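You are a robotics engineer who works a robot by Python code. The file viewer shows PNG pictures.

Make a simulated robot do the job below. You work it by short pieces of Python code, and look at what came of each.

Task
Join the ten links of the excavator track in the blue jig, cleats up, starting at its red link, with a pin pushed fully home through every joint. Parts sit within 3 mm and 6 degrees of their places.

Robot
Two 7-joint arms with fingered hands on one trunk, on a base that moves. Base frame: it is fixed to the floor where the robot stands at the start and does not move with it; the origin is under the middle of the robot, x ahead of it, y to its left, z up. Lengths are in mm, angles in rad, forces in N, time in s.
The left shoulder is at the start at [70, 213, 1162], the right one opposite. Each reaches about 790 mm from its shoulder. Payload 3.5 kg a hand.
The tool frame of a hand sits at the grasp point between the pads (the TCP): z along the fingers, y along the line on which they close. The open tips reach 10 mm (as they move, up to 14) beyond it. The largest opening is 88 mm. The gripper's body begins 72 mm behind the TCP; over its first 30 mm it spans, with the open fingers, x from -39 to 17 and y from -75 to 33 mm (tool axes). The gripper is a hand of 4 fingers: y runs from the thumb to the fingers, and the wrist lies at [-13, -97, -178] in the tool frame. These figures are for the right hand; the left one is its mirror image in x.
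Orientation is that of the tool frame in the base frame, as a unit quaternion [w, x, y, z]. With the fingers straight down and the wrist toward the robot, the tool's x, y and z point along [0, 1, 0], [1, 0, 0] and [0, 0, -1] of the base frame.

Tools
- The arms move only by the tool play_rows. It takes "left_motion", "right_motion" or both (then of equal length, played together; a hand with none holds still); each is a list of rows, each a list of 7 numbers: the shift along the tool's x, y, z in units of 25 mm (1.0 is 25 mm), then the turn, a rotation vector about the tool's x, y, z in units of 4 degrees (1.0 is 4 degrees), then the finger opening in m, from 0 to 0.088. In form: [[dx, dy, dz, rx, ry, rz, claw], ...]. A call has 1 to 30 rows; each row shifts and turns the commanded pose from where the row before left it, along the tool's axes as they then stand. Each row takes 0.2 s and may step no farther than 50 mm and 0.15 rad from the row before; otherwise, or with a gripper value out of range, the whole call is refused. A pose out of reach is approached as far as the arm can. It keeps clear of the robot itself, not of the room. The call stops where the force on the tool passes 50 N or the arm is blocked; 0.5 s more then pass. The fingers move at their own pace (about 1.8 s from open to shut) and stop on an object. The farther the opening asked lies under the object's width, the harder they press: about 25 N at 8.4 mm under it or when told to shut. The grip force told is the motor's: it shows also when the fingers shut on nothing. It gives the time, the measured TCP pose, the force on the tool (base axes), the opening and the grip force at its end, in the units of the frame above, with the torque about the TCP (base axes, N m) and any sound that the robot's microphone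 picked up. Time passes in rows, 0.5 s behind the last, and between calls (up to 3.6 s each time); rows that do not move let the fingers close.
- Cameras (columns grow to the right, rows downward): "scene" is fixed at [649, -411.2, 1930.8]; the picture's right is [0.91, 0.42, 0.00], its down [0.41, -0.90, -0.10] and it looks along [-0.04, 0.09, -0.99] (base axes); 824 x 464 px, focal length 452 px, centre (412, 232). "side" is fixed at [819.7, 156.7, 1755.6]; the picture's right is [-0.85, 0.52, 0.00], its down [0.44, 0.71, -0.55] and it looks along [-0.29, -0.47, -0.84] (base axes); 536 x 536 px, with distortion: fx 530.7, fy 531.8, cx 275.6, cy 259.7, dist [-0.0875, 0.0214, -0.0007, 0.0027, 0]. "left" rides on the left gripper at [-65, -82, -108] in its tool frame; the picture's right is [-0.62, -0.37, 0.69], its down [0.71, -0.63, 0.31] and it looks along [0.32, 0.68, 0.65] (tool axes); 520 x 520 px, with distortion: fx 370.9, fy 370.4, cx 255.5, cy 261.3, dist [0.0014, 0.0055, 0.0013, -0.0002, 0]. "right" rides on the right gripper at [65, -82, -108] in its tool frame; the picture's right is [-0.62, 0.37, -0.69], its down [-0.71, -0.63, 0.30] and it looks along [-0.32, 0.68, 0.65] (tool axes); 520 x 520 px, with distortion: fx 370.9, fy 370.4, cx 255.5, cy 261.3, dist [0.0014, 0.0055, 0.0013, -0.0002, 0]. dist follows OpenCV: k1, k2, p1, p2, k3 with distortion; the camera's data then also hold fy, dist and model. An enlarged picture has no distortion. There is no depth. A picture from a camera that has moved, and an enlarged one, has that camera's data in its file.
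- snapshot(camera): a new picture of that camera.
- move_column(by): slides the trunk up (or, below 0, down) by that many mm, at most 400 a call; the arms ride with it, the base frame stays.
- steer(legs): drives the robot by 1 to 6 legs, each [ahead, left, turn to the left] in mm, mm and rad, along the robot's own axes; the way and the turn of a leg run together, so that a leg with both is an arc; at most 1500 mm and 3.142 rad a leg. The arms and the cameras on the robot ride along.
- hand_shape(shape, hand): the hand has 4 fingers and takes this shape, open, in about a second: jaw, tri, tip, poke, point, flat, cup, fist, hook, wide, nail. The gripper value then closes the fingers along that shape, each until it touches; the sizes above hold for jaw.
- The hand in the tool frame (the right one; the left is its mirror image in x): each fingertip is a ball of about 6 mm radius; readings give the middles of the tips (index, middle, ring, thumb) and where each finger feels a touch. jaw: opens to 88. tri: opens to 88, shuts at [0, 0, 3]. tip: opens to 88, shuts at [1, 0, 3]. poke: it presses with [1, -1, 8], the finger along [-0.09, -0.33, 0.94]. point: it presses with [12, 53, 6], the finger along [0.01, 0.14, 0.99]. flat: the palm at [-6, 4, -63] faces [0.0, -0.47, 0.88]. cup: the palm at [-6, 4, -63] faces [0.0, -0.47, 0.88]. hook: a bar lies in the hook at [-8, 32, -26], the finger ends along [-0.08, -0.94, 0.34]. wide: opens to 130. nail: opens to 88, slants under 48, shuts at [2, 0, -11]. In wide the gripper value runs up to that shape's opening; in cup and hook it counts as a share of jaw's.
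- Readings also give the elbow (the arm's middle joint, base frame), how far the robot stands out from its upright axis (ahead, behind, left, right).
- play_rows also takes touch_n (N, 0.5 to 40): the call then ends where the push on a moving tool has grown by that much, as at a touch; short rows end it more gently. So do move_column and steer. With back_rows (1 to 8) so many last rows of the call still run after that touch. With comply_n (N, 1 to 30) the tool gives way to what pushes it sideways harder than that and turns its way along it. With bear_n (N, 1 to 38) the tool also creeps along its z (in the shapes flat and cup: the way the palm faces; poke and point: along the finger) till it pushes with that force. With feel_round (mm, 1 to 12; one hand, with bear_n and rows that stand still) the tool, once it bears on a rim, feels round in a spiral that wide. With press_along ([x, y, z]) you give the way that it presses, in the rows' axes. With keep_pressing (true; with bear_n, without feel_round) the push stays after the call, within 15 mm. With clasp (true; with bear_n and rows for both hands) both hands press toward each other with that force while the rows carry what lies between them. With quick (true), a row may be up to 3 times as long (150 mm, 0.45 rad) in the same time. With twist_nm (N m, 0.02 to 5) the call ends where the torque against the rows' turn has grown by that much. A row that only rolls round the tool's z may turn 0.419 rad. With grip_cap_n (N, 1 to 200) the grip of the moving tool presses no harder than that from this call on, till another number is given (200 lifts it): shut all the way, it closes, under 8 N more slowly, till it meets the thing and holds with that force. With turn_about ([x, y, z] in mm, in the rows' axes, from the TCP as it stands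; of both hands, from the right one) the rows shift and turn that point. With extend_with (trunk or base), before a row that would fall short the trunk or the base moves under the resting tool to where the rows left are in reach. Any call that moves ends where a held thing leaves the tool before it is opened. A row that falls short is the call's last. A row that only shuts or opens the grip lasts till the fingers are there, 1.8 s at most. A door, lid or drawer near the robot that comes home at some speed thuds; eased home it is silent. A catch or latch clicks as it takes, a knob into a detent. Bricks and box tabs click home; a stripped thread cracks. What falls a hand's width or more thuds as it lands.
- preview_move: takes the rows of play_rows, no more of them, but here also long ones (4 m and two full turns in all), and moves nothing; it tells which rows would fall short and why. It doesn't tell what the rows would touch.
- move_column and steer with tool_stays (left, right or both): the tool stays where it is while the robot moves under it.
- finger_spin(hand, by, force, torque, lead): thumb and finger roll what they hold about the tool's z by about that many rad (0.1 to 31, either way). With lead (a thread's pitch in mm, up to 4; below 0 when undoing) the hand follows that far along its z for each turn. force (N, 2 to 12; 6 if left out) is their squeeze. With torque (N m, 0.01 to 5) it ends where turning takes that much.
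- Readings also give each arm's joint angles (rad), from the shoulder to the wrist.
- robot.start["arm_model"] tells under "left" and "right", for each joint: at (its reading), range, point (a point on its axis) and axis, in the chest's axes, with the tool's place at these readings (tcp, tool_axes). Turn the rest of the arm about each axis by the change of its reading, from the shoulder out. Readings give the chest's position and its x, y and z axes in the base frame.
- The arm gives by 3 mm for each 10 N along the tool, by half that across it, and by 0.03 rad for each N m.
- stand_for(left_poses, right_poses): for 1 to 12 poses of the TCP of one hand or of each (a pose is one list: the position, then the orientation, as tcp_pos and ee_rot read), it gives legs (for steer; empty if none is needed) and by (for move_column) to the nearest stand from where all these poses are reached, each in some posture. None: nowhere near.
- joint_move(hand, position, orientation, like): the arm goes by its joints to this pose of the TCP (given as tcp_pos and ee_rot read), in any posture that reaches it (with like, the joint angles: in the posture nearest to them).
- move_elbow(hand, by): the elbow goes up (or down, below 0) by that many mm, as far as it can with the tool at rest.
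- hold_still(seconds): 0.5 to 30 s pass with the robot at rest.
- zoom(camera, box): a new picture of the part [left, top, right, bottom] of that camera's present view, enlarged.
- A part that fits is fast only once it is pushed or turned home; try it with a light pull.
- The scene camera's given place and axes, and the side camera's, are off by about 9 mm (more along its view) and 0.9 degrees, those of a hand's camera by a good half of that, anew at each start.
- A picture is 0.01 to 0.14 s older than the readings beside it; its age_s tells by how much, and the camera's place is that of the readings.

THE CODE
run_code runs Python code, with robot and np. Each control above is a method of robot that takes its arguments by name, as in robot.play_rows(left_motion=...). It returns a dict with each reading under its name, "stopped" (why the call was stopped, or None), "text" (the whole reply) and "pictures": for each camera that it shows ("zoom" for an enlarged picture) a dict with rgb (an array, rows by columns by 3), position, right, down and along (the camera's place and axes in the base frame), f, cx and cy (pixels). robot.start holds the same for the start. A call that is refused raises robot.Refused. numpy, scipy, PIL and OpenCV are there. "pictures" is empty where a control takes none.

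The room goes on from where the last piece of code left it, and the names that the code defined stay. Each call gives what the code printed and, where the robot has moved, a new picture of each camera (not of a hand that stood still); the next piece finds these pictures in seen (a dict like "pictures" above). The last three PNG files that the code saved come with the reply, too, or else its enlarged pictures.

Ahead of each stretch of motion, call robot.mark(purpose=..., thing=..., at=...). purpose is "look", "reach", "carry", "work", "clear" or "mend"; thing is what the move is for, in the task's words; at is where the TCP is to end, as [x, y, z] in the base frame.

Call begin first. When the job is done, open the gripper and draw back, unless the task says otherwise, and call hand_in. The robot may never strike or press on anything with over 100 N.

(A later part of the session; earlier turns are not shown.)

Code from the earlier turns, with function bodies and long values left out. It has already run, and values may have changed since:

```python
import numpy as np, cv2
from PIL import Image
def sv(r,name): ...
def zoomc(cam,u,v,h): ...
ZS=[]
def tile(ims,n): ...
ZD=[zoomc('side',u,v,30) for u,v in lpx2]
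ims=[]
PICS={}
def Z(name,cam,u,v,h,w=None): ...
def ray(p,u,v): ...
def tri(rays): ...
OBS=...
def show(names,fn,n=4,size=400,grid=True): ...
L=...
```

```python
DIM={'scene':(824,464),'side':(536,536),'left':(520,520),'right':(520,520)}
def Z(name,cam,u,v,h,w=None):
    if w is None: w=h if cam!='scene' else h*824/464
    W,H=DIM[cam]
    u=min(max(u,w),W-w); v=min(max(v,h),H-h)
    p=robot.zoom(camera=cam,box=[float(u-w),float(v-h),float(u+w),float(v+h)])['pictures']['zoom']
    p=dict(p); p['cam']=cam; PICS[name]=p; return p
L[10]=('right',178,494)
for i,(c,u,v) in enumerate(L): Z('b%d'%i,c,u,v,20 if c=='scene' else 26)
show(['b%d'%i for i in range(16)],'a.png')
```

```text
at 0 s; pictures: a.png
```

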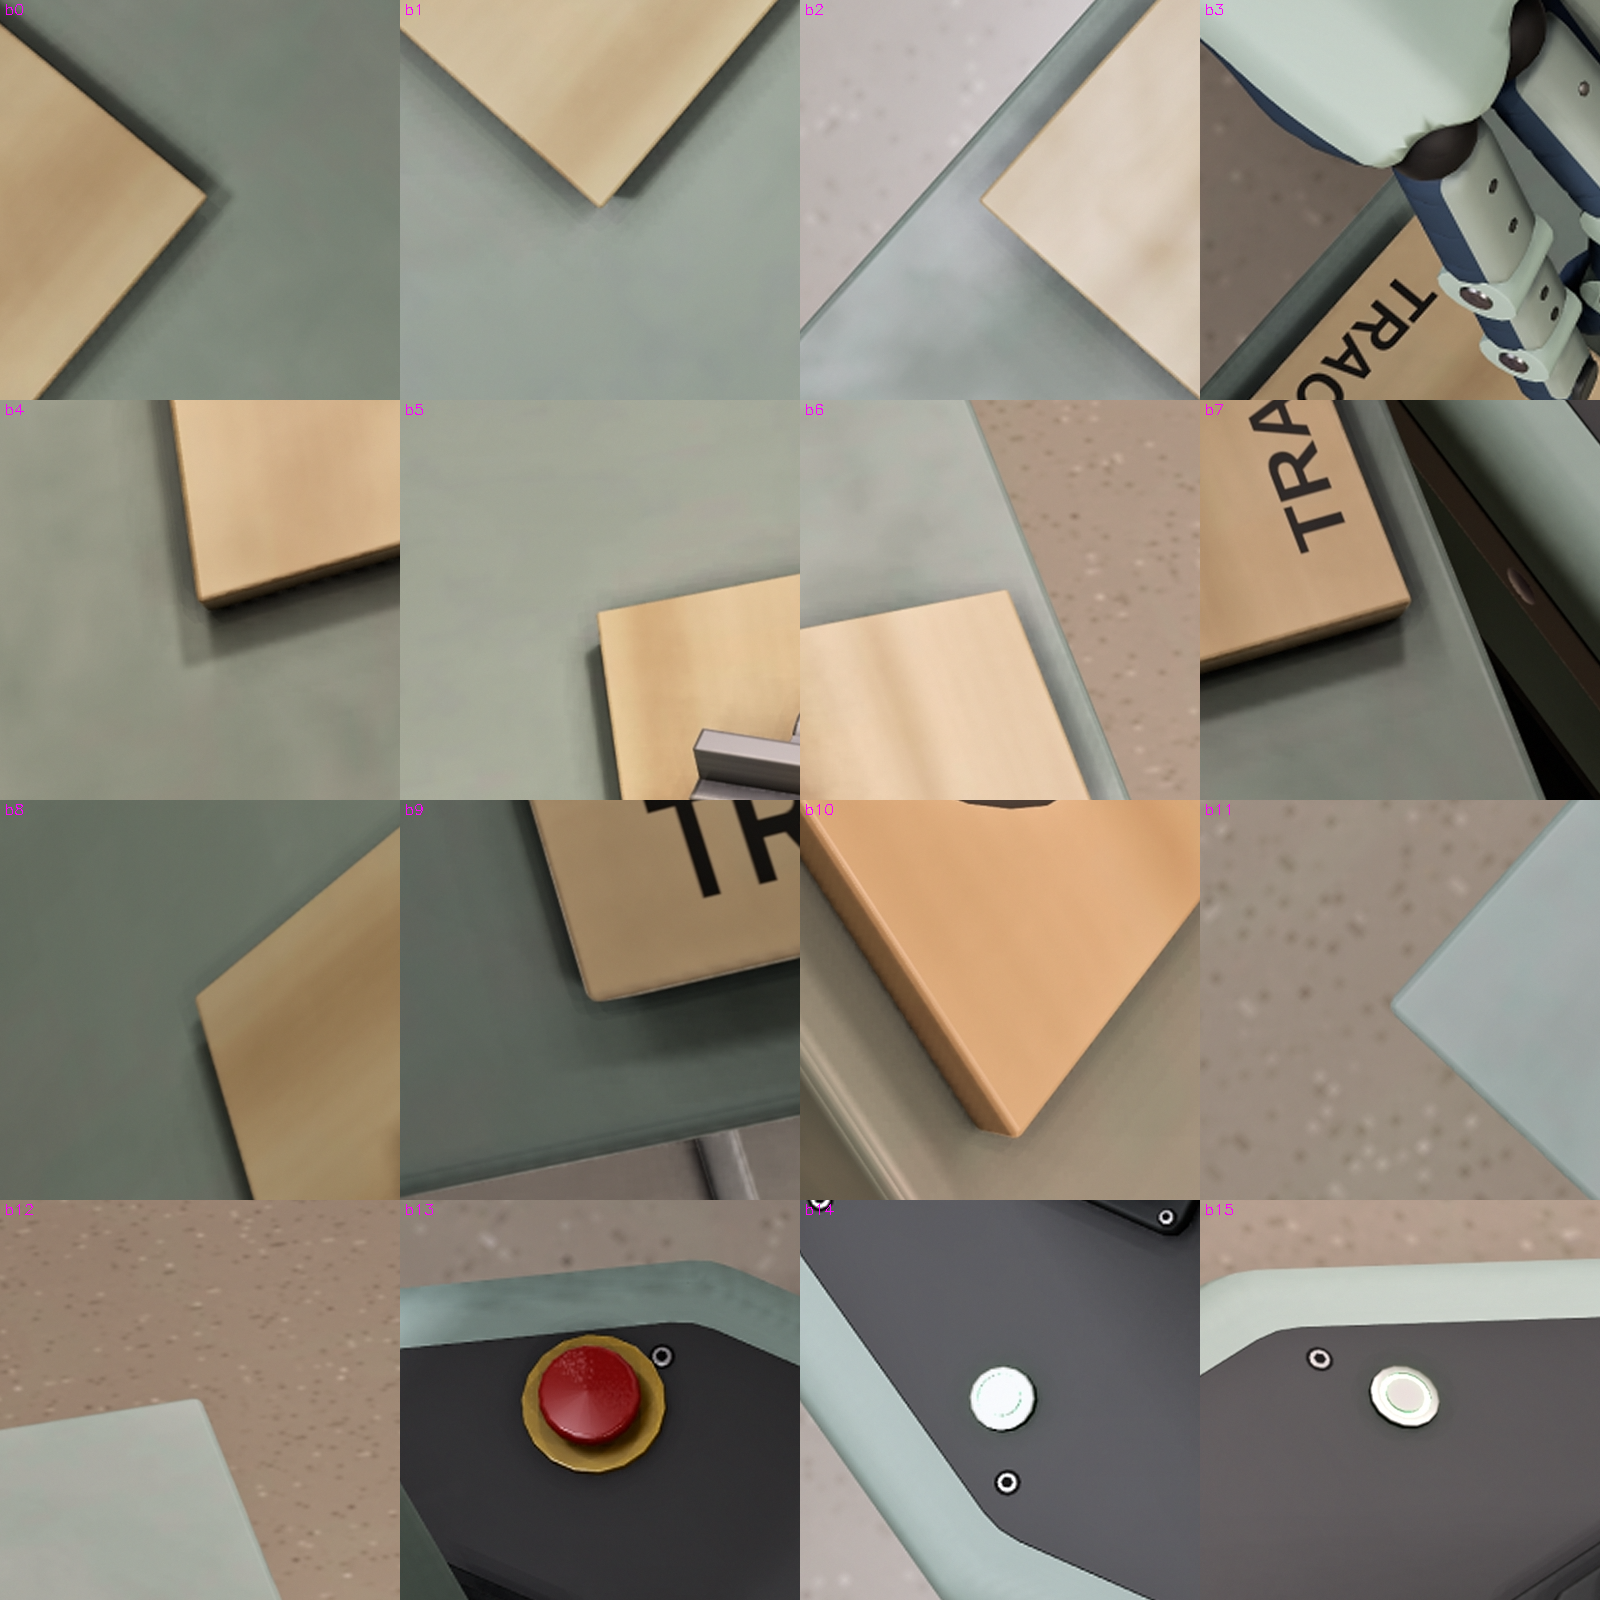

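```python
def T(nm,X,Y,size=400):
    ox,oy=PICS[nm]['off']; return (nm,X%size+ox,Y%size+oy)
OBS['bFL']=[T('b0',208,197),T('b4',199,600),T('b8',195,998)]
OBS['bFR']=[T('b1',599,208),T('b5',598,612)]
OBS['bNR']=[T('b2',980,201),T('b6',1007,590),T('b10',1016,1137)]
OBS['bNL']=[T('b7',1411,600),T('b9',589,1002)]
OBS['tNR']=[T('b11',1390,1005),T('b12',201,1398)]
OBS['scr']=[T('b14',1007,1482),T('b15',1320,1358)]
OBS['btn']=[T('b14',1002,1395),T('b15',1405,1394)]
OBS['Tt']=[T('b3',1436,293),T('b7',1298,553)][:0]
del OBS['Tt']
for i in range(11):
    p=dict(ZS[i]);p['cam']='scene';p['off']=(212,32);PICS['ls%d'%i]=p
    p=dict(ZD[i]);p['cam']='side';PICS['ld%d'%i]=p
hl={0:('left',317,204),1:('left',356,163),2:('left',458,201),4:('left',440,114)}
hr={2:('right',90,82),3:('right',136,148),4:('right',130,41),5:('right',155,98)}
for i,(c,u,v) in hl.items(): Z('ll%d'%i,c,u,v,45)
names=['ll%d'%i for i in hl]
for j,(u,v) in enumerate([(90,82),(136,148),(155,98),(199,171),(219,221),(206,274),(242,258),(291,301)]):
    Z('lr%d'%j,'right',u,v,30); names.append('lr%d'%j)
show(names,'a.png')
```

```text
at 0 s; pictures: a.png
```

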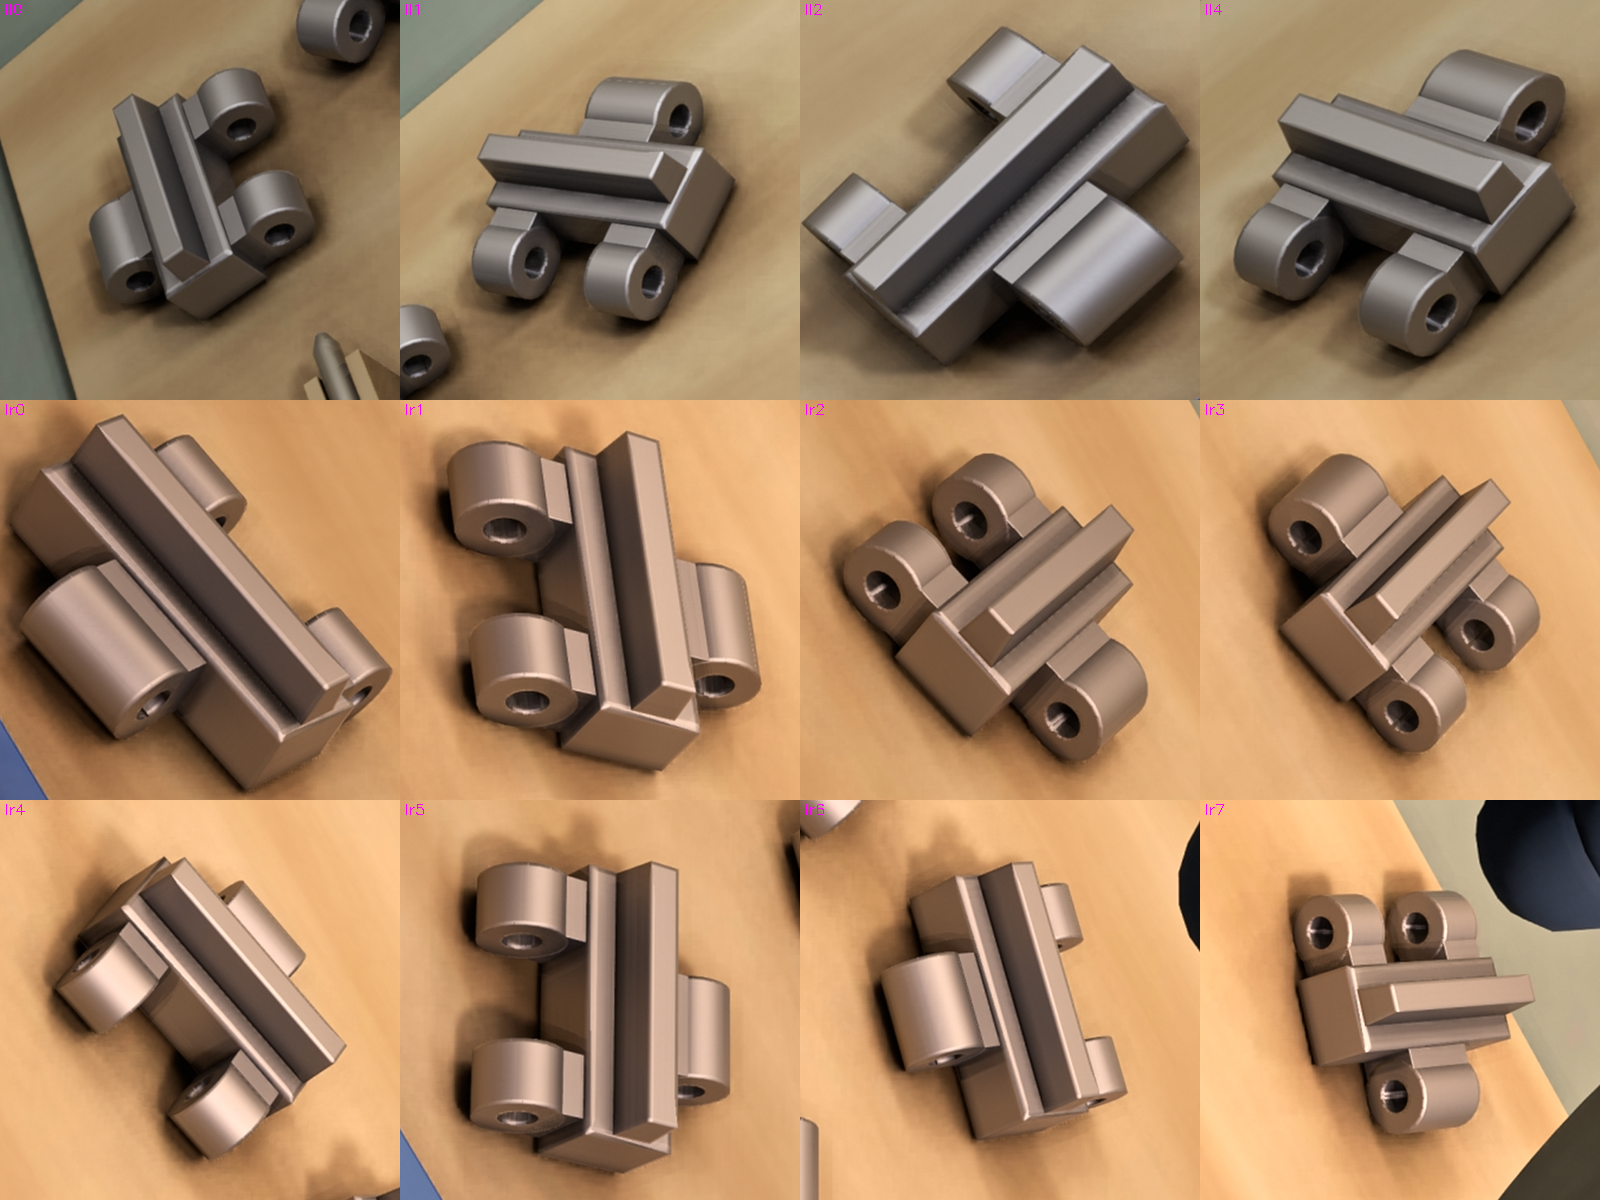

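```python
from scipy.optimize import least_squares
from scipy.spatial.transform import Rotation as Rot
def onz(p,u,v,z):
    o,d=ray(p,u,v); return o+d*(z-o[2])/d[2]
cs=[((156,110),(332,255)),((495,195),(733,198)),((1052,76),(957,292)),((1304,258),(1523,168)),((96,565),(322,641)),((499,553),(718,646)),((1069,514),(972,738)),((1284,631),(1522,589)),((83,1069),(297,949)),((544,915),(636,1152)),((908,905),(1087,1062))]
cd=[((97,211),(287,163)),((520,253),(637,102)),((966,100),(1055,246)),((1412,105),(1372,251)),((108,612),(253,517)),((520,605),(669,540)),((953,526),(1023,644)),((1419,518),(1350,624)),((215,923),(187,1043)),((531,959),(669,979)),((921,991),(1092,948))]
ch={'ll0':(0,(123,100),(173,256)),'ll1':(1,(482,145),(657,164)),'ll2':(2,(1095,55),(865,280)),'ll4':(4,(1289,107),(1487,176)),
'lr0':(2,(111,420),(335,689)),'lr1':(3,(643,436),(678,685)),'lr2':(4,(1123,517),(1000,620)),'lr3':(5,(1500,490),(1388,606)),'lr4':(6,(177,866),(339,1054)),'lr5':(7,(665,866),(663,1126)),'lr6':(8,(1021,863),(1087,1097)),'lr7':(9,(1532,988),(1393,997))}
for i in range(11):
    z=890 if i<10 else 910
    a=[T('ls%d'%i,*c) for c in cs[i]]
    P=[onz(PICS[n],u,v,z) for n,u,v in a]
    OBS['c%da'%i]=[a[0]];OBS['c%db'%i]=[a[1]]
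    others=[[('ld%d'%i,(c[0]%400)*1.34,(c[1]%400)*1.34) for c in cd[i]]]
    others+=[[T(n,*c) for c in v[1:]] for n,v in ch.items() if v[0]==i]
    for o in others:
        Q=[onz(PICS[n],u,v,z) for n,u,v in o]
        if (Q[1]-Q[0])@(P[1]-P[0])<0:o=o[::-1]
        OBS['c%da'%i].append(o[0]);OBS['c%db'%i].append(o[1])
CAMS=['scene','side','left','right']
CAL={c:np.zeros(6) for c in CAMS}  # correction in the camera's own axes: rotvec, shift
def camRt(p,cal=None):
    c=(cal or CAL)[p['cam']]
    R=np.array([p['right'],p['down'],p['along']],float).T
    U,_,Vt=np.linalg.svd(R);R=U@Vt
    return R@Rot.from_rotvec(c[:3]).as_matrix(), np.array(p['position'],float)+R@c[3:]
def proj(p,X,cal=None):
    R,t=camRt(p,cal); q=(np.atleast_2d(X)-t)@R
    x=q[:,0]/q[:,2];y=q[:,1]/q[:,2]
    if 'dist' in p:
        k1,k2,p1,p2,k3=p['dist'];r2=x*x+y*y;f=1+k1*r2+k2*r2*r2+k3*r2**3
        x,y=x*f+2*p1*x*y+p2*(r2+2*x*x),y*f+p1*(r2+2*y*y)+2*p2*x*y
    return np.c_[x*p['f']+p['cx'],y*p.get('fy',p['f'])+p['cy']]
def ray(p,u,v):
    x=(u-p['cx'])/p['f']; y=(v-p['cy'])/p.get('fy',p['f'])
    if 'dist' in p:
        x,y=cv2.undistortPoints(np.array([[[u,v]]],float),np.array([[p['f'],0,p['cx']],[0,p['fy'],p['cy']],[0,0,1]]),np.array(p['dist']))[0,0]
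    R,t=camRt(p); d=R@np.array([x,y,1.]); return t,d/np.linalg.norm(d)
keys=list(OBS)
X0=np.array([tri([ray(PICS[n],u,v) for n,u,v in OBS[k]])[0] for k in keys])
SIG={'scene':[.009,.009,.009,5,5,8],'side':[.009,.009,.009,5,5,8],'left':[.005,.005,.005,3,3,4],'right':[.005,.005,.005,3,3,4]}
def res(x):
    cal={c:x[6*i:6*i+6] for i,c in enumerate(CAMS)}
    X=x[24:].reshape(-1,3);r=[]
    for k,Xk in zip(keys,X):
        for n,u,v in OBS[k]: r+=list((proj(PICS[n],Xk,cal)[0]-[u,v])/2.0)
    for c in CAMS: r+=list(cal[c]/SIG[c])
    D=dict(zip(keys,X))
    zs=np.array([D['c%d%s'%(i,e)][2] for i in range(10) for e in 'ab']); r+=list((zs-zs.mean())/0.3)
    zs=np.array([D[k][2] for k in ['bFL','bFR','bNL','bNR']]); r+=list((zs-zs.mean())/0.3)
    zs=np.array([D[k][2] for k in ['jFL','jFR','jNL','jNR']]); r+=list((zs-zs.mean())/0.3)
    return np.array(r)
s=least_squares(res,np.r_[np.zeros(24),X0.ravel()],loss='soft_l1',x_scale='jac')
print(s.cost,len(s.fun),np.abs(s.fun).max())
cov=np.linalg.inv(s.jac.T@s.jac)
for i,c in enumerate(CAMS): CAL[c]=s.x[6*i:6*i+6]; print(c,np.degrees(CAL[c][:3]),CAL[c][3:])
PT=dict(zip(keys,s.x[24:].reshape(-1,3)))
sd=np.sqrt(np.diag(cov))[24:].reshape(-1,3)
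for k,e in zip(keys,sd): print(k,PT[k],e,[np.round(np.linalg.norm(proj(PICS[n],PT[k])[0]-[u,v]),1) for n,u,v in OBS[k]])
for i in range(11): print(np.linalg.norm(PT['c%da'%i]-PT['c%db'%i]),end=' ')
```

```text
44.482715802689796 258 6.649524542163164
scene [-0.48  0.18  0.31] [-2.83 -1.25  8.03]
side [0.42 0.18 0.13] [-0.72  1.36 -8.68]
left [-0.32 -0.31 -0.31] [ 1.16 -2.1   1.37]
right [-0.2  -0.14  0.04] [-0.2 -0.5 -3.8]
jNR [ 426.61 -507.91  888.48] [2.88 3.25 4.33] [np.float64(0.4), np.float64(0.4), np.float64(0.8)]
jFR [ 497.55 -528.94  888.48] [2.97 3.4  4.33] [np.float64(0.6), np.float64(0.5), np.float64(0.2)]
jFL [ 616.92 -129.24  888.51] [3.05 2.66 4.33] [np.float64(0.4), np.float64(0.7), np.float64(0.2), np.float64(0.9)]
jNL [ 545.85 -108.06  888.41] [2.75 2.71 4.34] [np.float64(2.6), np.float64(0.4), np.float64(1.2)]
tipL0 [613.23 -80.33 883.88] [3.04 2.9  4.4 ] [np.float64(1.1), np.float64(0.1), np.float64(0.8)]
tipR0 [ 469.05 -563.31  883.41] [2.99 3.64 4.39] [np.float64(0.7), np.float64(0.4), np.float64(0.7)]
bFL [903.3  -51.33 866.26] [5.04 3.44 4.54] [np.float64(0.3), np.float64(0.2), np.float64(0.5)]
bFR [ 695.55 -746.53  866.31] [4.15 5.27 4.54] [np.float64(0.3), np.float64(0.4)]
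bNR [ 309.9  -631.17  866.29] [3.34 4.24 4.55] [np.float64(1.1), np.float64(0.2), np.float64(0.7)]
bNL [516.92  64.12 866.43] [2.78 3.81 4.54] [np.float64(1.1), np.float64(0.6)]
tNR [  179.65 -1024.67   854.79] [4.98 8.1  5.41] [np.float64(0.6), np.float64(0.9)]
scr [ -68.65 -209.87  236.25] [ 5.96  3.58 11.51] [np.float64(0.3), np.float64(0.3)]
btn [ -81.08 -184.86  240.03] [ 6.07  3.61 11.48] [np.float64(0.6), np.float64(0.7)]
c0a [781.52 -65.15 891.87] [4.1  3.16 4.3 ] [np.float64(6.5), np.float64(2.7), np.float64(1.5)]
c0b [826.73 -79.5  892.08] [4.41 3.16 4.3 ] [np.float64(1.9), np.float64(0.2), np.float64(2.6)]
c1a [ 777.68 -157.36  891.96] [4.05 2.76 4.3 ] [np.float64(1.3), np.float64(1.7), np.float64(1.0)]
c1b [ 821.35 -138.13  892.12] [4.37 2.9  4.3 ] [np.float64(0.7), np.float64(2.2), np.float64(1.8)]
c2a [ 657.04 -154.31  891.9 ] [3.26 2.61 4.3 ] [np.float64(2.2), np.float64(4.5), np.float64(2.8), np.float64(0.9)]
c2b [ 656.84 -202.32  891.79] [3.26 2.48 4.3 ] [np.float64(1.1), np.float64(0.3), np.float64(2.2), np.float64(6.3)]
c3a [ 626.92 -302.53  892.09] [3.15 2.41 4.29] [np.float64(1.5), np.float64(0.1), np.float64(1.6)]
c3b [ 659.5  -267.93  892.18] [3.31 2.42 4.3 ] [np.float64(1.2), np.float64(1.9), np.float64(2.3)]
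c4a [ 727.76 -244.49  891.97] [3.72 2.52 4.3 ] [np.float64(2.0), np.float64(7.3), np.float64(1.0), np.float64(1.9)]
c4b [ 774.92 -240.22  892.19] [4.05 2.6  4.31] [np.float64(1.1), np.float64(4.1), np.float64(1.6), np.float64(0.4)]
c5a [ 694.67 -367.35  891.99] [3.59 2.66 4.3 ] [np.float64(1.1), np.float64(1.3), np.float64(0.8)]
c5b [ 741.88 -366.79  892.25] [3.9  2.74 4.32] [np.float64(3.0), np.float64(13.6), np.float64(0.9)]
c6a [ 675.96 -426.57  891.89] [3.54 2.89 4.3 ] [np.float64(1.0), np.float64(9.3), np.float64(0.5)]
c6b [ 676.14 -474.64  891.95] [3.59 3.16 4.3 ] [np.float64(0.9), np.float64(0.6), np.float64(0.8)]
c7a [ 553.03 -502.35  891.92] [3.06 3.23 4.3 ] [np.float64(0.8), np.float64(1.4), np.float64(1.6)]
c7b [ 592.45 -475.48  892.27] [3.17 3.08 4.3 ] [np.float64(0.6), np.float64(3.0), np.float64(1.7)]
c8a [ 640.55 -541.98  891.91] [3.49 3.56 4.3 ] [np.float64(0.7), np.float64(1.5), np.float64(1.6)]
c8b [ 669.15 -503.52  892.02] [3.59 3.33 4.3 ] [np.float64(1.0), np.float64(0.6), np.float64(0.9)]
c9a [ 659.43 -640.34  892.1 ] [3.75 4.32 4.3 ] [np.float64(0.4), np.float64(1.3), np.float64(1.2)]
c9b [ 694.65 -673.75  891.99] [4.   4.61 4.3 ] [np.float64(1.3), np.float64(1.5), np.float64(0.4)]
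c10a [ 543.71 -133.02  914.74] [2.73 2.61 4.27] [np.float64(0.7), np.float64(0.7)]
c10b [ 588.8  -147.07  913.46] [2.91 2.58 4.27] [np.float64(1.3), np.float64(1.4)]
47.42826328883436 47.71584588255851 48.00969346726417 47.52079522546579 47.34713006465694 47.211265205629935 48.0671867223643 47.714471216661615 47.926786581516694 48.53872845381104 47.24292703029049
at 0 s; pictures: none, as the robot has not moved
```

```python
import time
AM=robot.start['arm_model']
def fk(h,q,all=False):
    m=AM[h];R=np.eye(3);t=np.zeros(3);pts=[];axs=[]
    for i in range(7):
        a=np.array(m['axis'][i]);a=a/np.linalg.norm(a);p=np.array(m['point'][i])
        pts.append(R@p+t);axs.append(R@a)
        th=q[i]-m['at'][i];K=np.array([[0,-a[2],a[1]],[a[2],0,-a[0]],[-a[1],a[0],0]])
        Ri=np.eye(3)+np.sin(th)*K+(1-np.cos(th))*K@K
        t=R@(p-Ri@p)+t;R=R@Ri
    P=R@np.array(m['tcp'])+t;Q=R@np.array(m['tool_axes']).T
    return (P,Q,np.array(pts),np.array(axs)) if all else (P,Q)
def ik(h,P,Q,q0,it=60,margin=0.05):
    rg=np.array(AM[h]['range']);lo=rg[:,0]+margin;hi=rg[:,1]-margin;q=np.clip(np.array(q0,float),lo,hi)
    for k in range(it):
        p,R,pts,axs=fk(h,q,True)
        e=np.r_[(P-p)/300,Rot.from_matrix(Q@R.T).as_rotvec()]
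        if np.linalg.norm(e)<2e-3: return q,True
        J=np.r_[np.cross(axs,p-pts).T/300,axs.T]
        free=np.ones(7,bool)
        for _ in range(3):
            Jf=J*free;dq=Jf.T@np.linalg.solve(Jf@Jf.T+2e-3*np.eye(6),e)
            bad=((q<=lo)&(dq<0))|((q>=hi)&(dq>0))
            if not bad.any():break
            free&=~bad
        n=np.abs(dq).max()
        if n>0.4:dq*=0.4/n
        q=np.clip(q+dq,lo,hi)
    return q,False
def Rdown(yaw,tilt=0,roll=0):
    c,s=np.cos(np.radians(yaw)),np.sin(np.radians(yaw))
    R=np.array([[-s,c,0],[c,s,0],[0,0,-1.]]).T
    return R@Rot.from_euler('y',tilt,degrees=True).as_matrix()@Rot.from_euler('x',roll,degrees=True).as_matrix()
rng=np.random.default_rng(0)
def yawrange(h,P):
    out=[]
    q0=np.array(AM[h]['at'])
    q,ok=ik(h,P,Rdown(0 if h=='left' else 0),q0,200)
    if not ok:
        q,ok=ik(h,P,Rdown(-45 if h=='left' else 45),q0,200)
        if not ok: return None
        y0=-45 if h=='left' else 45
    else:y0=0
    for sg in (-1,1):
        qq=q.copy();y=y0
        while abs(y)<270:
            q2,ok=ik(h,P,Rdown(y+sg*10),qq)
            if not ok:break
            qq=q2;y+=sg*10
        out.append(y)
    return out
for dz in (-280,-380,-180):
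  print('dz',dz)
  for x in (400,480,560,640,720):
    print(x,[yawrange('left',np.array([x,y,dz])) for y in (350,200,50,-100,-250)])
```

```text
dz -280
400 [[-190, 240], [-190, 210], [-190, 80], [-160, 0], [-95, -45]]
480 [[-210, 250], [-210, 230], [-230, 60], [-150, 10], None]
560 [[-110, 150], [-150, 100], [-130, 50], [-100, 30], None]
640 [[-60, 100], [-80, 90], [-80, 30], [-40, 0], None]
720 [[-10, 40], [-30, 40], [-20, 10], None, None]
dz -380
400 [[-200, 250], [-190, 220], [-190, 60], [-150, 0], [-85, -25]]
480 [[-220, 260], [-220, 220], [-220, 60], [-130, 10], None]
560 [[-90, 130], [-120, 130], [-110, 50], [-90, 30], None]
640 [[-40, 80], [-60, 80], [-70, 50], None, None]
720 [None, [0, 10], None, None, None]
dz -180
400 [[-190, 240], [-195, -25], [-200, 80], [-170, 10], None]
480 [[-210, 250], [-210, 220], [-230, 70], [-150, 10], None]
560 [[-120, 160], [-160, 100], [-140, 50], [-110, 10], None]
640 [[-60, 100], [-90, 70], [-90, 30], [-40, 0], None]
720 [[-10, 50], [-40, 50], [-30, 10], None, None]
at 0 s; pictures: none, as the robot has not moved
```

```python
def unit(v): v=np.array(v,float); return v/np.linalg.norm(v)
U=unit((PT['jNR']+PT['jFR']-PT['jNL']-PT['jFL'])*[1,1,0]); ZA=np.array([0,0,1.]); V=np.cross(ZA,U)
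JO=PT['jNL'].copy(); JO[2]=888.47
def toJ(X): X=np.array(X)-JO; return np.stack([X@U,X@V,X@ZA],-1)
def frJ(x): x=np.array(x,float); return JO+x@np.array([U,V,ZA])
print(U,V,np.degrees(np.arctan2(V[1],V[0])))
for k in ['jNL','jNR','jFL','jFR','bFL','bFR','bNL','bNR','tNR','tipL0','tipR0']: print(k,toJ(PT[k]))
fork=[-107.6,113.8,-0.2,136.7,95.2,-89.3,180,124.3,-36.6,46.5,-106.6]
LK=[]
for i in range(11):
    a,b=PT['c%da'%i],PT['c%db'%i];c=(a+b)/2;d=b-a;an=np.degrees(np.arctan2(d[1],d[0]))+90
    if abs((an-fork[i]+180)%360-180)>90:an+=180
    an=(an+180)%360-180
    LK.append(np.array([c[0],c[1],866.3 if i<10 else JO[2],np.radians(an)])); print(i,toJ(c),an)
D=dict(bs=9.,bw=25.,bh=18.,ct=3.,cb=4.5,cw=24.,chh=25.7,p=18.6,kr=8.,kz=8.,kc=9.5,f0=10.2,f1=23.,hr=3.4)
def boxE(lo,hi):
    c=np.array([[x,y,z] for x in (lo[0],hi[0]) for y in (lo[1],hi[1]) for z in (lo[2],hi[2])])
    return [c[[i,j]] for i in range(8) for j in range(i+1,8) if bin(i^j).count('1')==1]
def circ(s,w,z,r,n=24):
    t=np.linspace(0,2*np.pi,n+1);return np.c_[s+r*np.cos(t),np.full(n+1,w),z+r*np.sin(t)]
def linkE(D):
    E=boxE([-D['bs'],-D['bw'],0],[D['bs'],D['bw'],D['bh']])
    for sg in(-1,1):
        E.append(np.array([[-D['cb'],sg*D['cw'],D['bh']],[-D['ct'],sg*D['cw'],D['chh']],[D['ct'],sg*D['cw'],D['chh']],[D['cb'],sg*D['cw'],D['bh']]]))
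        E.append(np.array([[sg*D['ct'],-D['cw'],D['chh']],[sg*D['ct'],D['cw'],D['chh']]]))
        for s,w in((-D['p'],D['kc']),(D['p'],D['f0']),(D['p'],D['f1'])):
            E.append(circ(s,sg*w,D['kz'],D['kr']));E.append(circ(s,sg*w,D['kz'],D['hr']))
    return E
def Tl(l):
    c,s=np.cos(l[3]),np.sin(l[3]);return np.array([[c,-s,0],[s,c,0],[0,0,1]]),np.array(l[:3])
def overlay(p,polys,scale=1,col=(0,255,0),im=None):
    if im is None: im=cv2.resize(p['rgb'],None,fx=scale,fy=scale,interpolation=cv2.INTER_CUBIC)
    for e in polys:
        q=(proj(p,e))*scale
        if np.abs(q).max()>2e4: continue
        cv2.polylines(im,[np.round((q-0.5)*16).astype(np.int32)],False,col,1,cv2.LINE_AA,4)
    return im
def lpolys(l,D=D):
    R,t=Tl(l);return [e@R.T+t for e in linkE(D)]
ims=[]
for n,i in [('ls6',6),('ls7',7),('lr5',7),('lr1',3),('ll4',4),('ld3',3)]:
    p=PICS[n];im=overlay(p,lpolys(LK[i]),1.5);h,w=im.shape[:2];ims.append(im[h//2-300:h//2+300,w//2-300:w//2+300])
Image.fromarray(tile(ims,3)).save('a.png')
```

```text
[-0.29 -0.96  0.  ] [ 0.96 -0.29  0.  ] -16.617688176675344
jNL [ 0.    0.   -0.06]
jNR [417.25   0.08   0.01]
jFL [-0.03 74.16  0.04]
jFR [417.12  74.07   0.01]
bFL [-156.58  326.29  -22.21]
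bFR [568.99 326.04 -22.16]
bNL [-156.72  -76.97  -22.04]
bNR [568.74 -76.5  -22.18]
tNR [983.05 -88.77 -33.68]
tipL0 [-45.84  56.64  -4.59]
tipR0 [458.19  56.59  -5.06]
0 [-108.1   237.27    3.51] -107.61045101914823
1 [-34.52 254.42   3.57] 113.77515783464247
2 [ 35.55 126.53   3.38] -0.2366624144454761
3 [141.93 143.96   3.66] 136.72813359681942
4 [ 69.92 235.31   3.61] 95.17904102847524
5 [198.88 239.29   3.65] -89.32214720897468
6 [291.   222.72   3.45] -179.78344679575764
7 [357.26 134.68   3.62] 124.2753718269937
8 [366.2  223.04   3.5 ] -36.63446019323845
9 [488.53 282.71   3.58] 46.508906306868425
10 [24.82 28.7  25.63] -107.31002147608314
at 0 s; pictures: a.png
```

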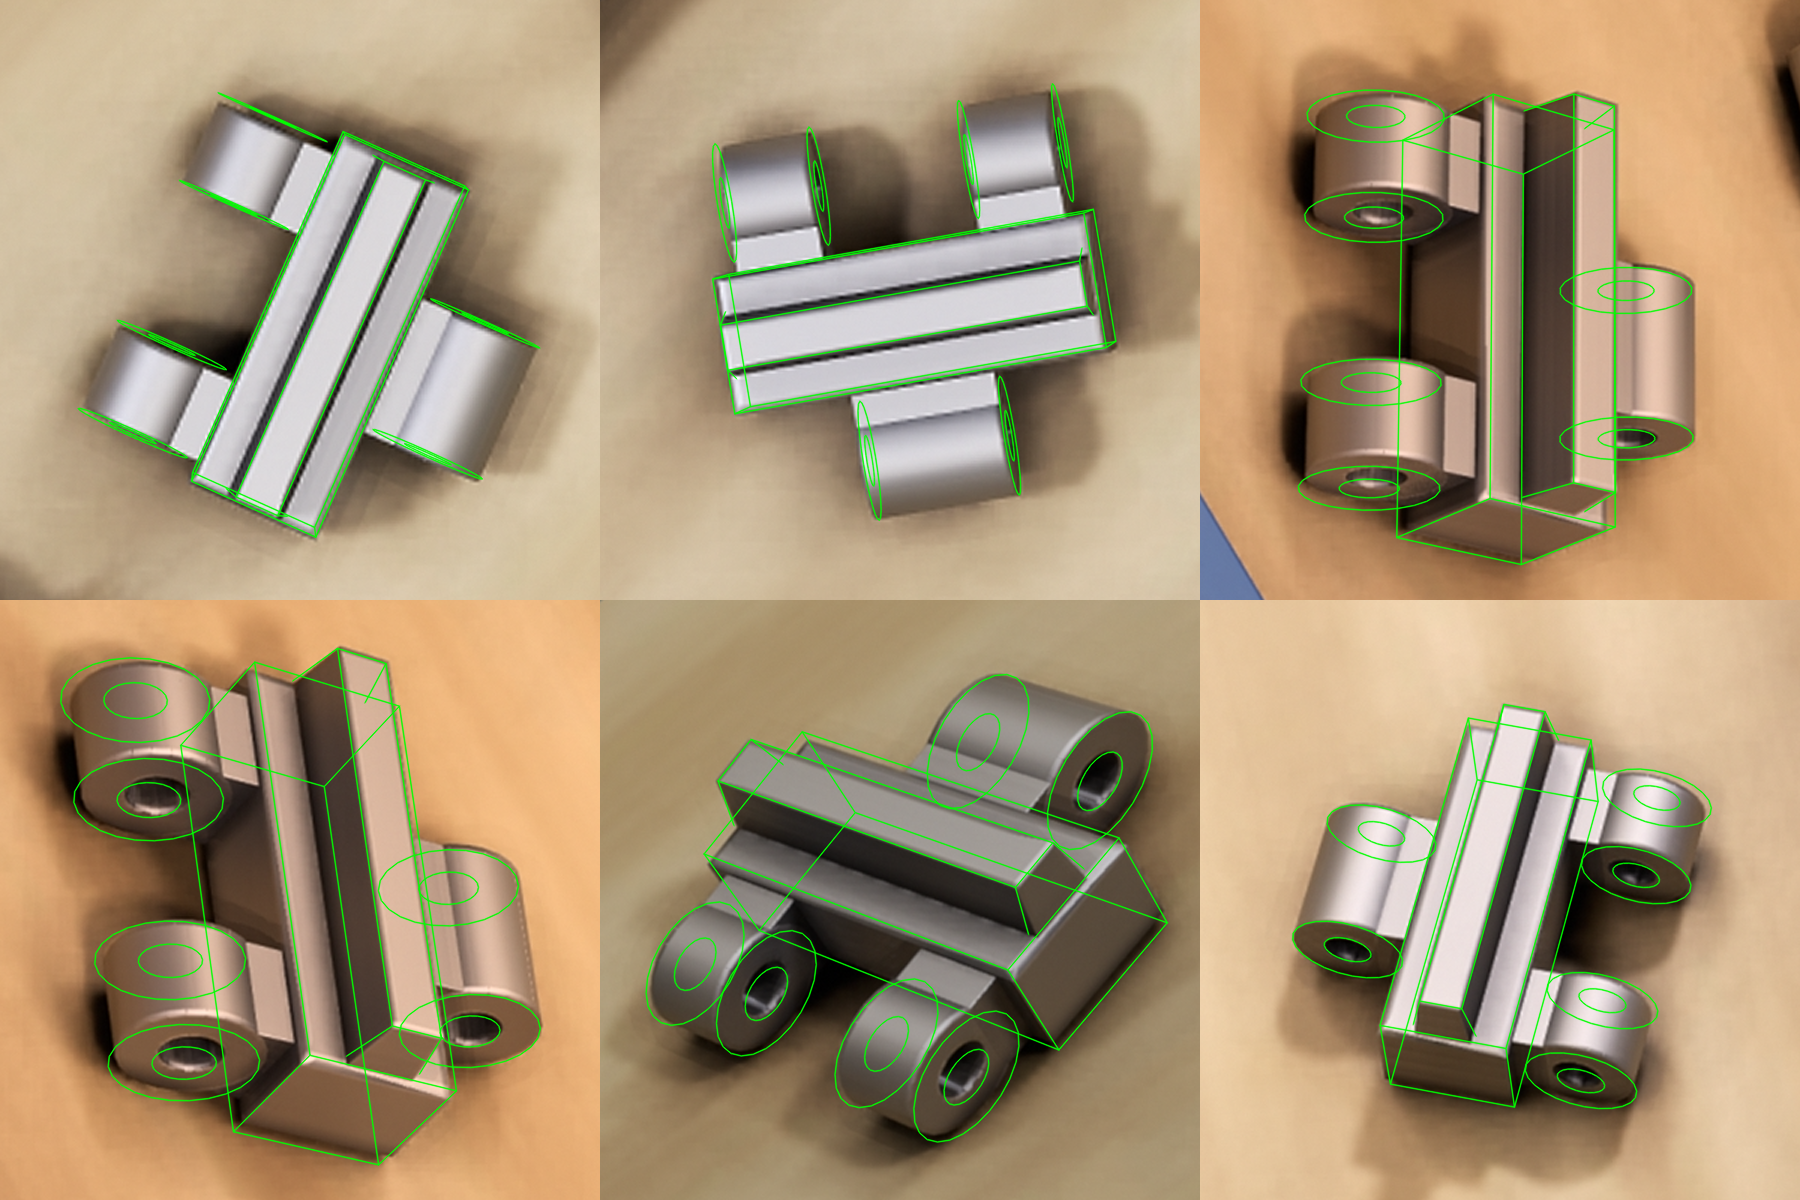

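```python
from scipy.ndimage import map_coordinates, gaussian_filter
def link_inside(P,D,m=0.25):
    s,w,z=P[...,0],np.abs(P[...,1]),P[...,2]
    ins=(np.abs(s)<D['bs']-m)&(w<D['bw']-m)&(z<D['bh']-m)&(z>0)
    hw=D['cb']+(D['ct']-D['cb'])*(z-D['bh'])/(D['chh']-D['bh'])
    ins|=(np.abs(s)<hw-m)&(w<D['cw']-m)&(z>D['bh']-1)&(z<D['chh']-m)
    kc=(w<D['kc']-m);kf=(w>D['f0']+m)&(w<D['f1']-m)
    ins|=kc&(((s+D['p'])**2+(z-D['kz'])**2<(D['kr']-m)**2)|((s>-D['p']+4)&(s<0)&(z<15)&(z>1)))
    ins|=kf&(((s-D['p'])**2+(z-D['kz'])**2<(D['kr']-m)**2)|((s<D['p']-4)&(s>0)&(z<15)&(z>1)))
    return ins
def seg(a,b,n):
    a=np.array(a,float);b=np.array(b,float);t=np.linspace(.12,.88,n)[:,None];return a+(b-a)*t,np.tile(unit(b-a),(n,1))
def link_samples(D,C):
    S=[]
    bs,bw,bh,ct,cw,chh,cb=[D[k] for k in['bs','bw','bh','ct','cw','chh','cb']]
    for g in(-1,1):
        S+=[seg([g*ct,-cw,chh],[g*ct,cw,chh],16),seg([-ct,g*cw,chh],[ct,g*cw,chh],4),seg([g*bs,-bw,bh],[g*bs,bw,bh],12),seg([-bs,g*bw,bh],[bs,g*bw,bh],6)]
        for g2 in(-1,1): S+=[seg([g*bs,g2*bw,2],[g*bs,g2*bw,bh],4),seg([g*cb,g2*cw,bh],[g*ct,g2*cw,chh],3)]
    for s,w0,w1 in((-D['p'],-D['kc'],D['kc']),(D['p'],D['f0'],D['f1']),(D['p'],-D['f1'],-D['f0'])):
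        t=np.radians(np.linspace(-50,105,10));sg=np.sign(s)
        for w,out in((w0,-1),(w1,1)):
            S.append((np.c_[s+sg*D['kr']*np.cos(t),np.full(len(t),w),D['kz']+D['kr']*np.sin(t)],np.c_[-sg*np.sin(t),0*t,np.cos(t)]))
            if out*(C[1]-w)/np.linalg.norm(C)>0.3:
                t2=np.linspace(0,2*np.pi,12,endpoint=False)
                S.append((np.c_[s+D['hr']*np.cos(t2),np.full(12,w),D['kz']+D['hr']*np.sin(t2)],np.c_[-np.sin(t2),0*t2,np.cos(t2)]))
        d=unit([C[0]-s,C[2]-D['kz']]);n=np.array([d[1],-d[0]]);n=n if n[0]*sg>0 else -n
        S.append(seg([s+n[0]*D['kr'],w0,D['kz']+n[1]*D['kr']],[s+n[0]*D['kr'],w1,D['kz']+n[1]*D['kr']],5))
    return np.vstack([a for a,b in S]),np.vstack([b for a,b in S])
def visible(P,C,inside):
    d=C-P;d/=np.linalg.norm(d,axis=1)[:,None];t=np.arange(0.4,60,0.5)
    return ~inside(P[:,None]+d[:,None]*t[None,:,None]).any(1)
def gray(p):
    if 'g' not in p: p['g']=[gaussian_filter(np.sqrt(p['rgb'][...,c].astype(np.float32)+8)*10,0.9) for c in range(3)]
    return p['g']
def edge_search(p,X,Tn,rng_mm,cal=None,thr=1.2):
    q=proj(p,X,cal);t=proj(p,X+Tn*0.3,cal)-q;tl=np.linalg.norm(t,axis=1);t/=tl[:,None]+1e-9;n=np.c_[-t[:,1],t[:,0]]
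    R,C=camRt(p,cal);pxmm=p['f']/((X-C)@R[:,2]).mean();r=max(2.0,rng_mm*pxmm)
    k=np.arange(-r-1,r+1.01,0.25);G=0
    for g in gray(p):
        I=0
        for o in(-1.5,0,1.5):
            pp=q[:,None]+n[:,None]*k[None,:,None]+t[:,None]*o-0.5
            I=I+map_coordinates(g,[pp[...,1],pp[...,0]],order=1,mode='nearest')/3
        G=G+np.gradient(I,k,axis=1)**2
    G=np.sqrt(G/3);loc=np.zeros_like(G,bool);loc[:,2:-2]=(G[:,2:-2]>=G[:,1:-3])&(G[:,2:-2]>=G[:,3:-1])
    Sx=G*loc*np.exp(-0.5*(k/r)**2*1.5);j=Sx.argmax(1);gm=(G*loc)[np.arange(len(j)),j]
    H,W=p['rgb'].shape[:2]
    ok=(gm>thr)&(q[:,0]>r+2)&(q[:,0]<W-r-2)&(q[:,1]>r+2)&(q[:,1]<H-r-2)&(tl>0.3*0.25*pxmm)
    return q+n*k[j][:,None],n,ok,pxmm
LP={i:['ls%d'%i,'ld%d'%i]+[n for n,v in ch.items() if v[0]==i] for i in range(11)}
LP[10]+=['h0','h1','h3','s1','d2','d3']
DK=list(D)
def linkobs(p,l,D,rg):
    R,t=Tl(l);C=(camRt(p)[1]-t)@R;P,Tn=link_samples(D,C);vis=visible(P,C,lambda x:link_inside(x,D))
    q,n,ok,pm=edge_search(p,P@R.T+t,Tn@R.T,rg);ok&=vis
    return C,ok,q[ok],n[ok],pm
for rg in(1.2,0.8,0.5):
    ob=[(i,n)+linkobs(PICS[n],LK[i],D,rg) for i in range(11) for n in LP[i]]
    def res(x):
        Dd=dict(zip(DK,x[:len(DK)]));y=x[len(DK):];r=[]
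        for i,n,C,ok,q,nn,pm in ob:
            l=[y[3*i],y[3*i+1],y[33] if i<10 else y[34],y[3*i+2]];R,t=Tl(l)
            P=link_samples(Dd,C)[0]
            if len(P)!=len(ok): r.append(np.zeros(ok.sum()));continue
            r.append(((proj(PICS[n],P[ok]@R.T+t)-q)*nn).sum(1)/pm/0.15)
        r.append([(y[33]-866.3)/0.02])
        return np.concatenate(r)
    x0=np.r_[[D[k] for k in DK],np.array(LK)[:,[0,1,3]].ravel(),LK[0][2],LK[10][2]]
    s=least_squares(res,x0,loss='cauchy',x_scale='jac',max_nfev=12)
    D=dict(zip(DK,s.x[:len(DK)]));y=s.x[len(DK):]
    LK=[np.array([y[3*i],y[3*i+1],y[33] if i<10 else y[34],y[3*i+2]]) for i in range(11)]
    print({k:round(float(v),2) for k,v in D.items()},np.median(np.abs(s.fun))*0.15)
for l in LK: print(toJ(l[:3]),np.degrees(l[3]))
```

```text
{'bs': 9.17, 'bw': 25.0, 'bh': 16.43, 'ct': 2.84, 'cb': 4.42, 'cw': 24.02, 'chh': 25.14, 'p': 18.18, 'kr': 8.0, 'kz': 8.42, 'kc': 9.62, 'f0': 10.54, 'f1': 22.21, 'hr': 3.35} 0.1399484106341813
{'bs': 9.23, 'bw': 25.04, 'bh': 16.21, 'ct': 2.81, 'cb': 4.37, 'cw': 24.03, 'chh': 25.12, 'p': 18.18, 'kr': 8.0, 'kz': 8.5, 'kc': 9.64, 'f0': 10.54, 'f1': 22.14, 'hr': 3.38} 0.11713285593319589
{'bs': 9.24, 'bw': 25.06, 'bh': 16.19, 'ct': 2.81, 'cb': 4.38, 'cw': 24.03, 'chh': 25.1, 'p': 18.17, 'kr': 8.0, 'kz': 8.51, 'kc': 9.65, 'f0': 10.53, 'f1': 22.14, 'hr': 3.38} 0.10823719093789134
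[-108.05  237.29  -22.17] -107.57834123732344
[-34.57 254.45 -22.17] 113.23685995875442
[ 35.47 126.52 -22.17] -0.1282656714661352
[141.86 144.24 -22.17] 136.637739145954
[ 69.86 235.33 -22.17] 95.30785759485465
[198.82 239.49 -22.17] -89.48104887960952
[291.26 222.88 -22.17] -179.97013860157514
[357.27 134.94 -22.17] 123.75269981643963
[366.46 223.42 -22.17] -36.92294604128903
[488.58 283.09 -22.17] 46.70436082316843
[24.63 28.94  0.32] -106.59582161067956
at 0 s; pictures: none, as the robot has not moved
```

```python
def tj(obs): 
    X,e=tri([ray(PICS[n],u,v) for n,u,v in obs]); return toJ(X),e
print('tab10 end',tj([('s0',283,78),('d0',488,182),('h4',152,314)]))
print('tab10 start',tj([('s0',321,32),('d0',503,236),('h4',123,262)]))
print('tab1 start',tj([('s1',1030-824,190),('h3',50,394)]))
print('tab1 end',tj([('s1',995-824,232),('h3',90,452)]))
print('plate10 end',tj([('s0',403,326),('d0',172,121),('h4',412,248)]))
print('plate10 start',tj([('s0',456,266),('d0',193,189),('h4',375,181)]))
print('rail end near',tj([('s0',402,348),('d0',160,137),('h4',418,250)]))
print('rail L near',tj([('s1',1410-824,155),('d2',1423-1072,380),('h3',181,101)]))
print('rail L far',tj([('s1',1425-824,168),('d2',1396-1072,386),('h3',207,101),('h0',61,142)]))
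print('plate0 end',tj([('s1',1240-824,326),('d2',1350-1072,91)]))
print('head rear L0',tj([('s2',247,644-464),('d4',994-536,740-536),('h2',1382-1040,449)]))
print('head front L0',tj([('s2',322,704-464),('d4',878-536,770-536)]))
```

```text
tab10 end (array([393.28,   1.26,   3.39]), [0.48, 0.33, 0.65])
tab10 start (array([381.47,   1.49,   3.12]), [0.61, 0.3, 0.37])
tab1 start (array([55.08,  1.32,  3.07]), [0.2, 0.2])
tab1 end (array([66.48,  1.74,  3.46]), [0.13, 0.13])
plate10 end (array([413.38,  53.4 ,  13.31]), [0.36, 0.13, 0.26])
plate10 start (array([397.45,  53.61,  13.47]), [0.07, 0.28, 0.23])
rail end near (array([415.83,  56.05,   9.12]), [1.19, 1.4, 1.04])
rail L near (array([-0.4 , 55.41,  5.  ]), [0.04, 0.06, 0.05])
rail L far (array([-0.26, 59.94,  5.45]), [0.39, 0.26, 0.28, 0.06])
plate0 end (array([50.82, 53.55, 13.47]), [0.13, 0.13])
head rear L0 (array([-45.94,  -5.88,  -4.9 ]), [0.25, 0.37, 0.51])
head front L0 (array([-46.29,  13.56,  -4.46]), [0.36, 0.36])
at 0 s; pictures: none, as the robot has not moved
```

```python
JD=dict(u0=24.6,pit=36.3,L=417.2,W=74.1,tl=6.,tv0=0.2,tv1=2.8,th=3.2,pl=8.2,pv0=52.,pv1=55.,ph=13.3,rv0=55.2,rv1=60.,rh=5.2)
def jig_boxes(J):
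    B=[([0,0,-22.2],[J['L'],J['W'],0]),([0,J['rv0'],0],[J['L'],J['rv1'],J['rh']])]
    for k in range(11):
        u=J['u0']+k*J['pit'];B.append(([u-J['tl'],J['tv0'],0],[u+J['tl'],J['tv1'],J['th']]))
        u+=J['pit']/2;B.append(([u-J['pl'],J['pv0'],0],[u+J['pl'],J['pv1'],J['ph']]))
    return B
def jpolys(J): return [frJ(e) for lo,hi in jig_boxes(J) for e in boxE(lo,hi)]
ims=[]
for n in ['d0','d1','d2','h3','h4','s0']:
    p=PICS[n];im=overlay(p,jpolys(JD)+lpolys(LK[10],D),1.5);h,w=im.shape[:2];ims.append(im[h//2-340:h//2+340,w//2-340:w//2+340])
Image.fromarray(tile(ims,3)).save('a.png')
PD=dict(hl=20.,hr=7.,sl=43.,sr=3.,tl=5.,tr=1.2)
def pinpolys(c,d,P=PD):
    d=unit(d);a=unit(np.cross(ZA,d));b=np.cross(d,a);t=np.linspace(0,2*np.pi,25)[:,None];E=[]
    for x,r in((-P['hl'],P['hr']),(0,P['hr']),(0,P['sr']),(P['sl']-P['tl'],P['sr']),(P['sl'],P['tr'])):
        E.append(c+d*x+r*(a*np.cos(t)+b*np.sin(t)))
    return E
ims=[]
for n,u in [('s2',-46),('d4',-46),('h2',-46),('s3',458.2),('h5',458.2),('d5',458.2)]:
    p=PICS[n];im=overlay(p,pinpolys(frJ([u,13.7,-4.8]),V),1.5);h,w=im.shape[:2];ims.append(im[h//2-340:h//2+340,w//2-340:w//2+340])
Image.fromarray(tile(ims,3)).save('b.png')
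```

```text
at 0 s; pictures: none, as the robot has not moved
```

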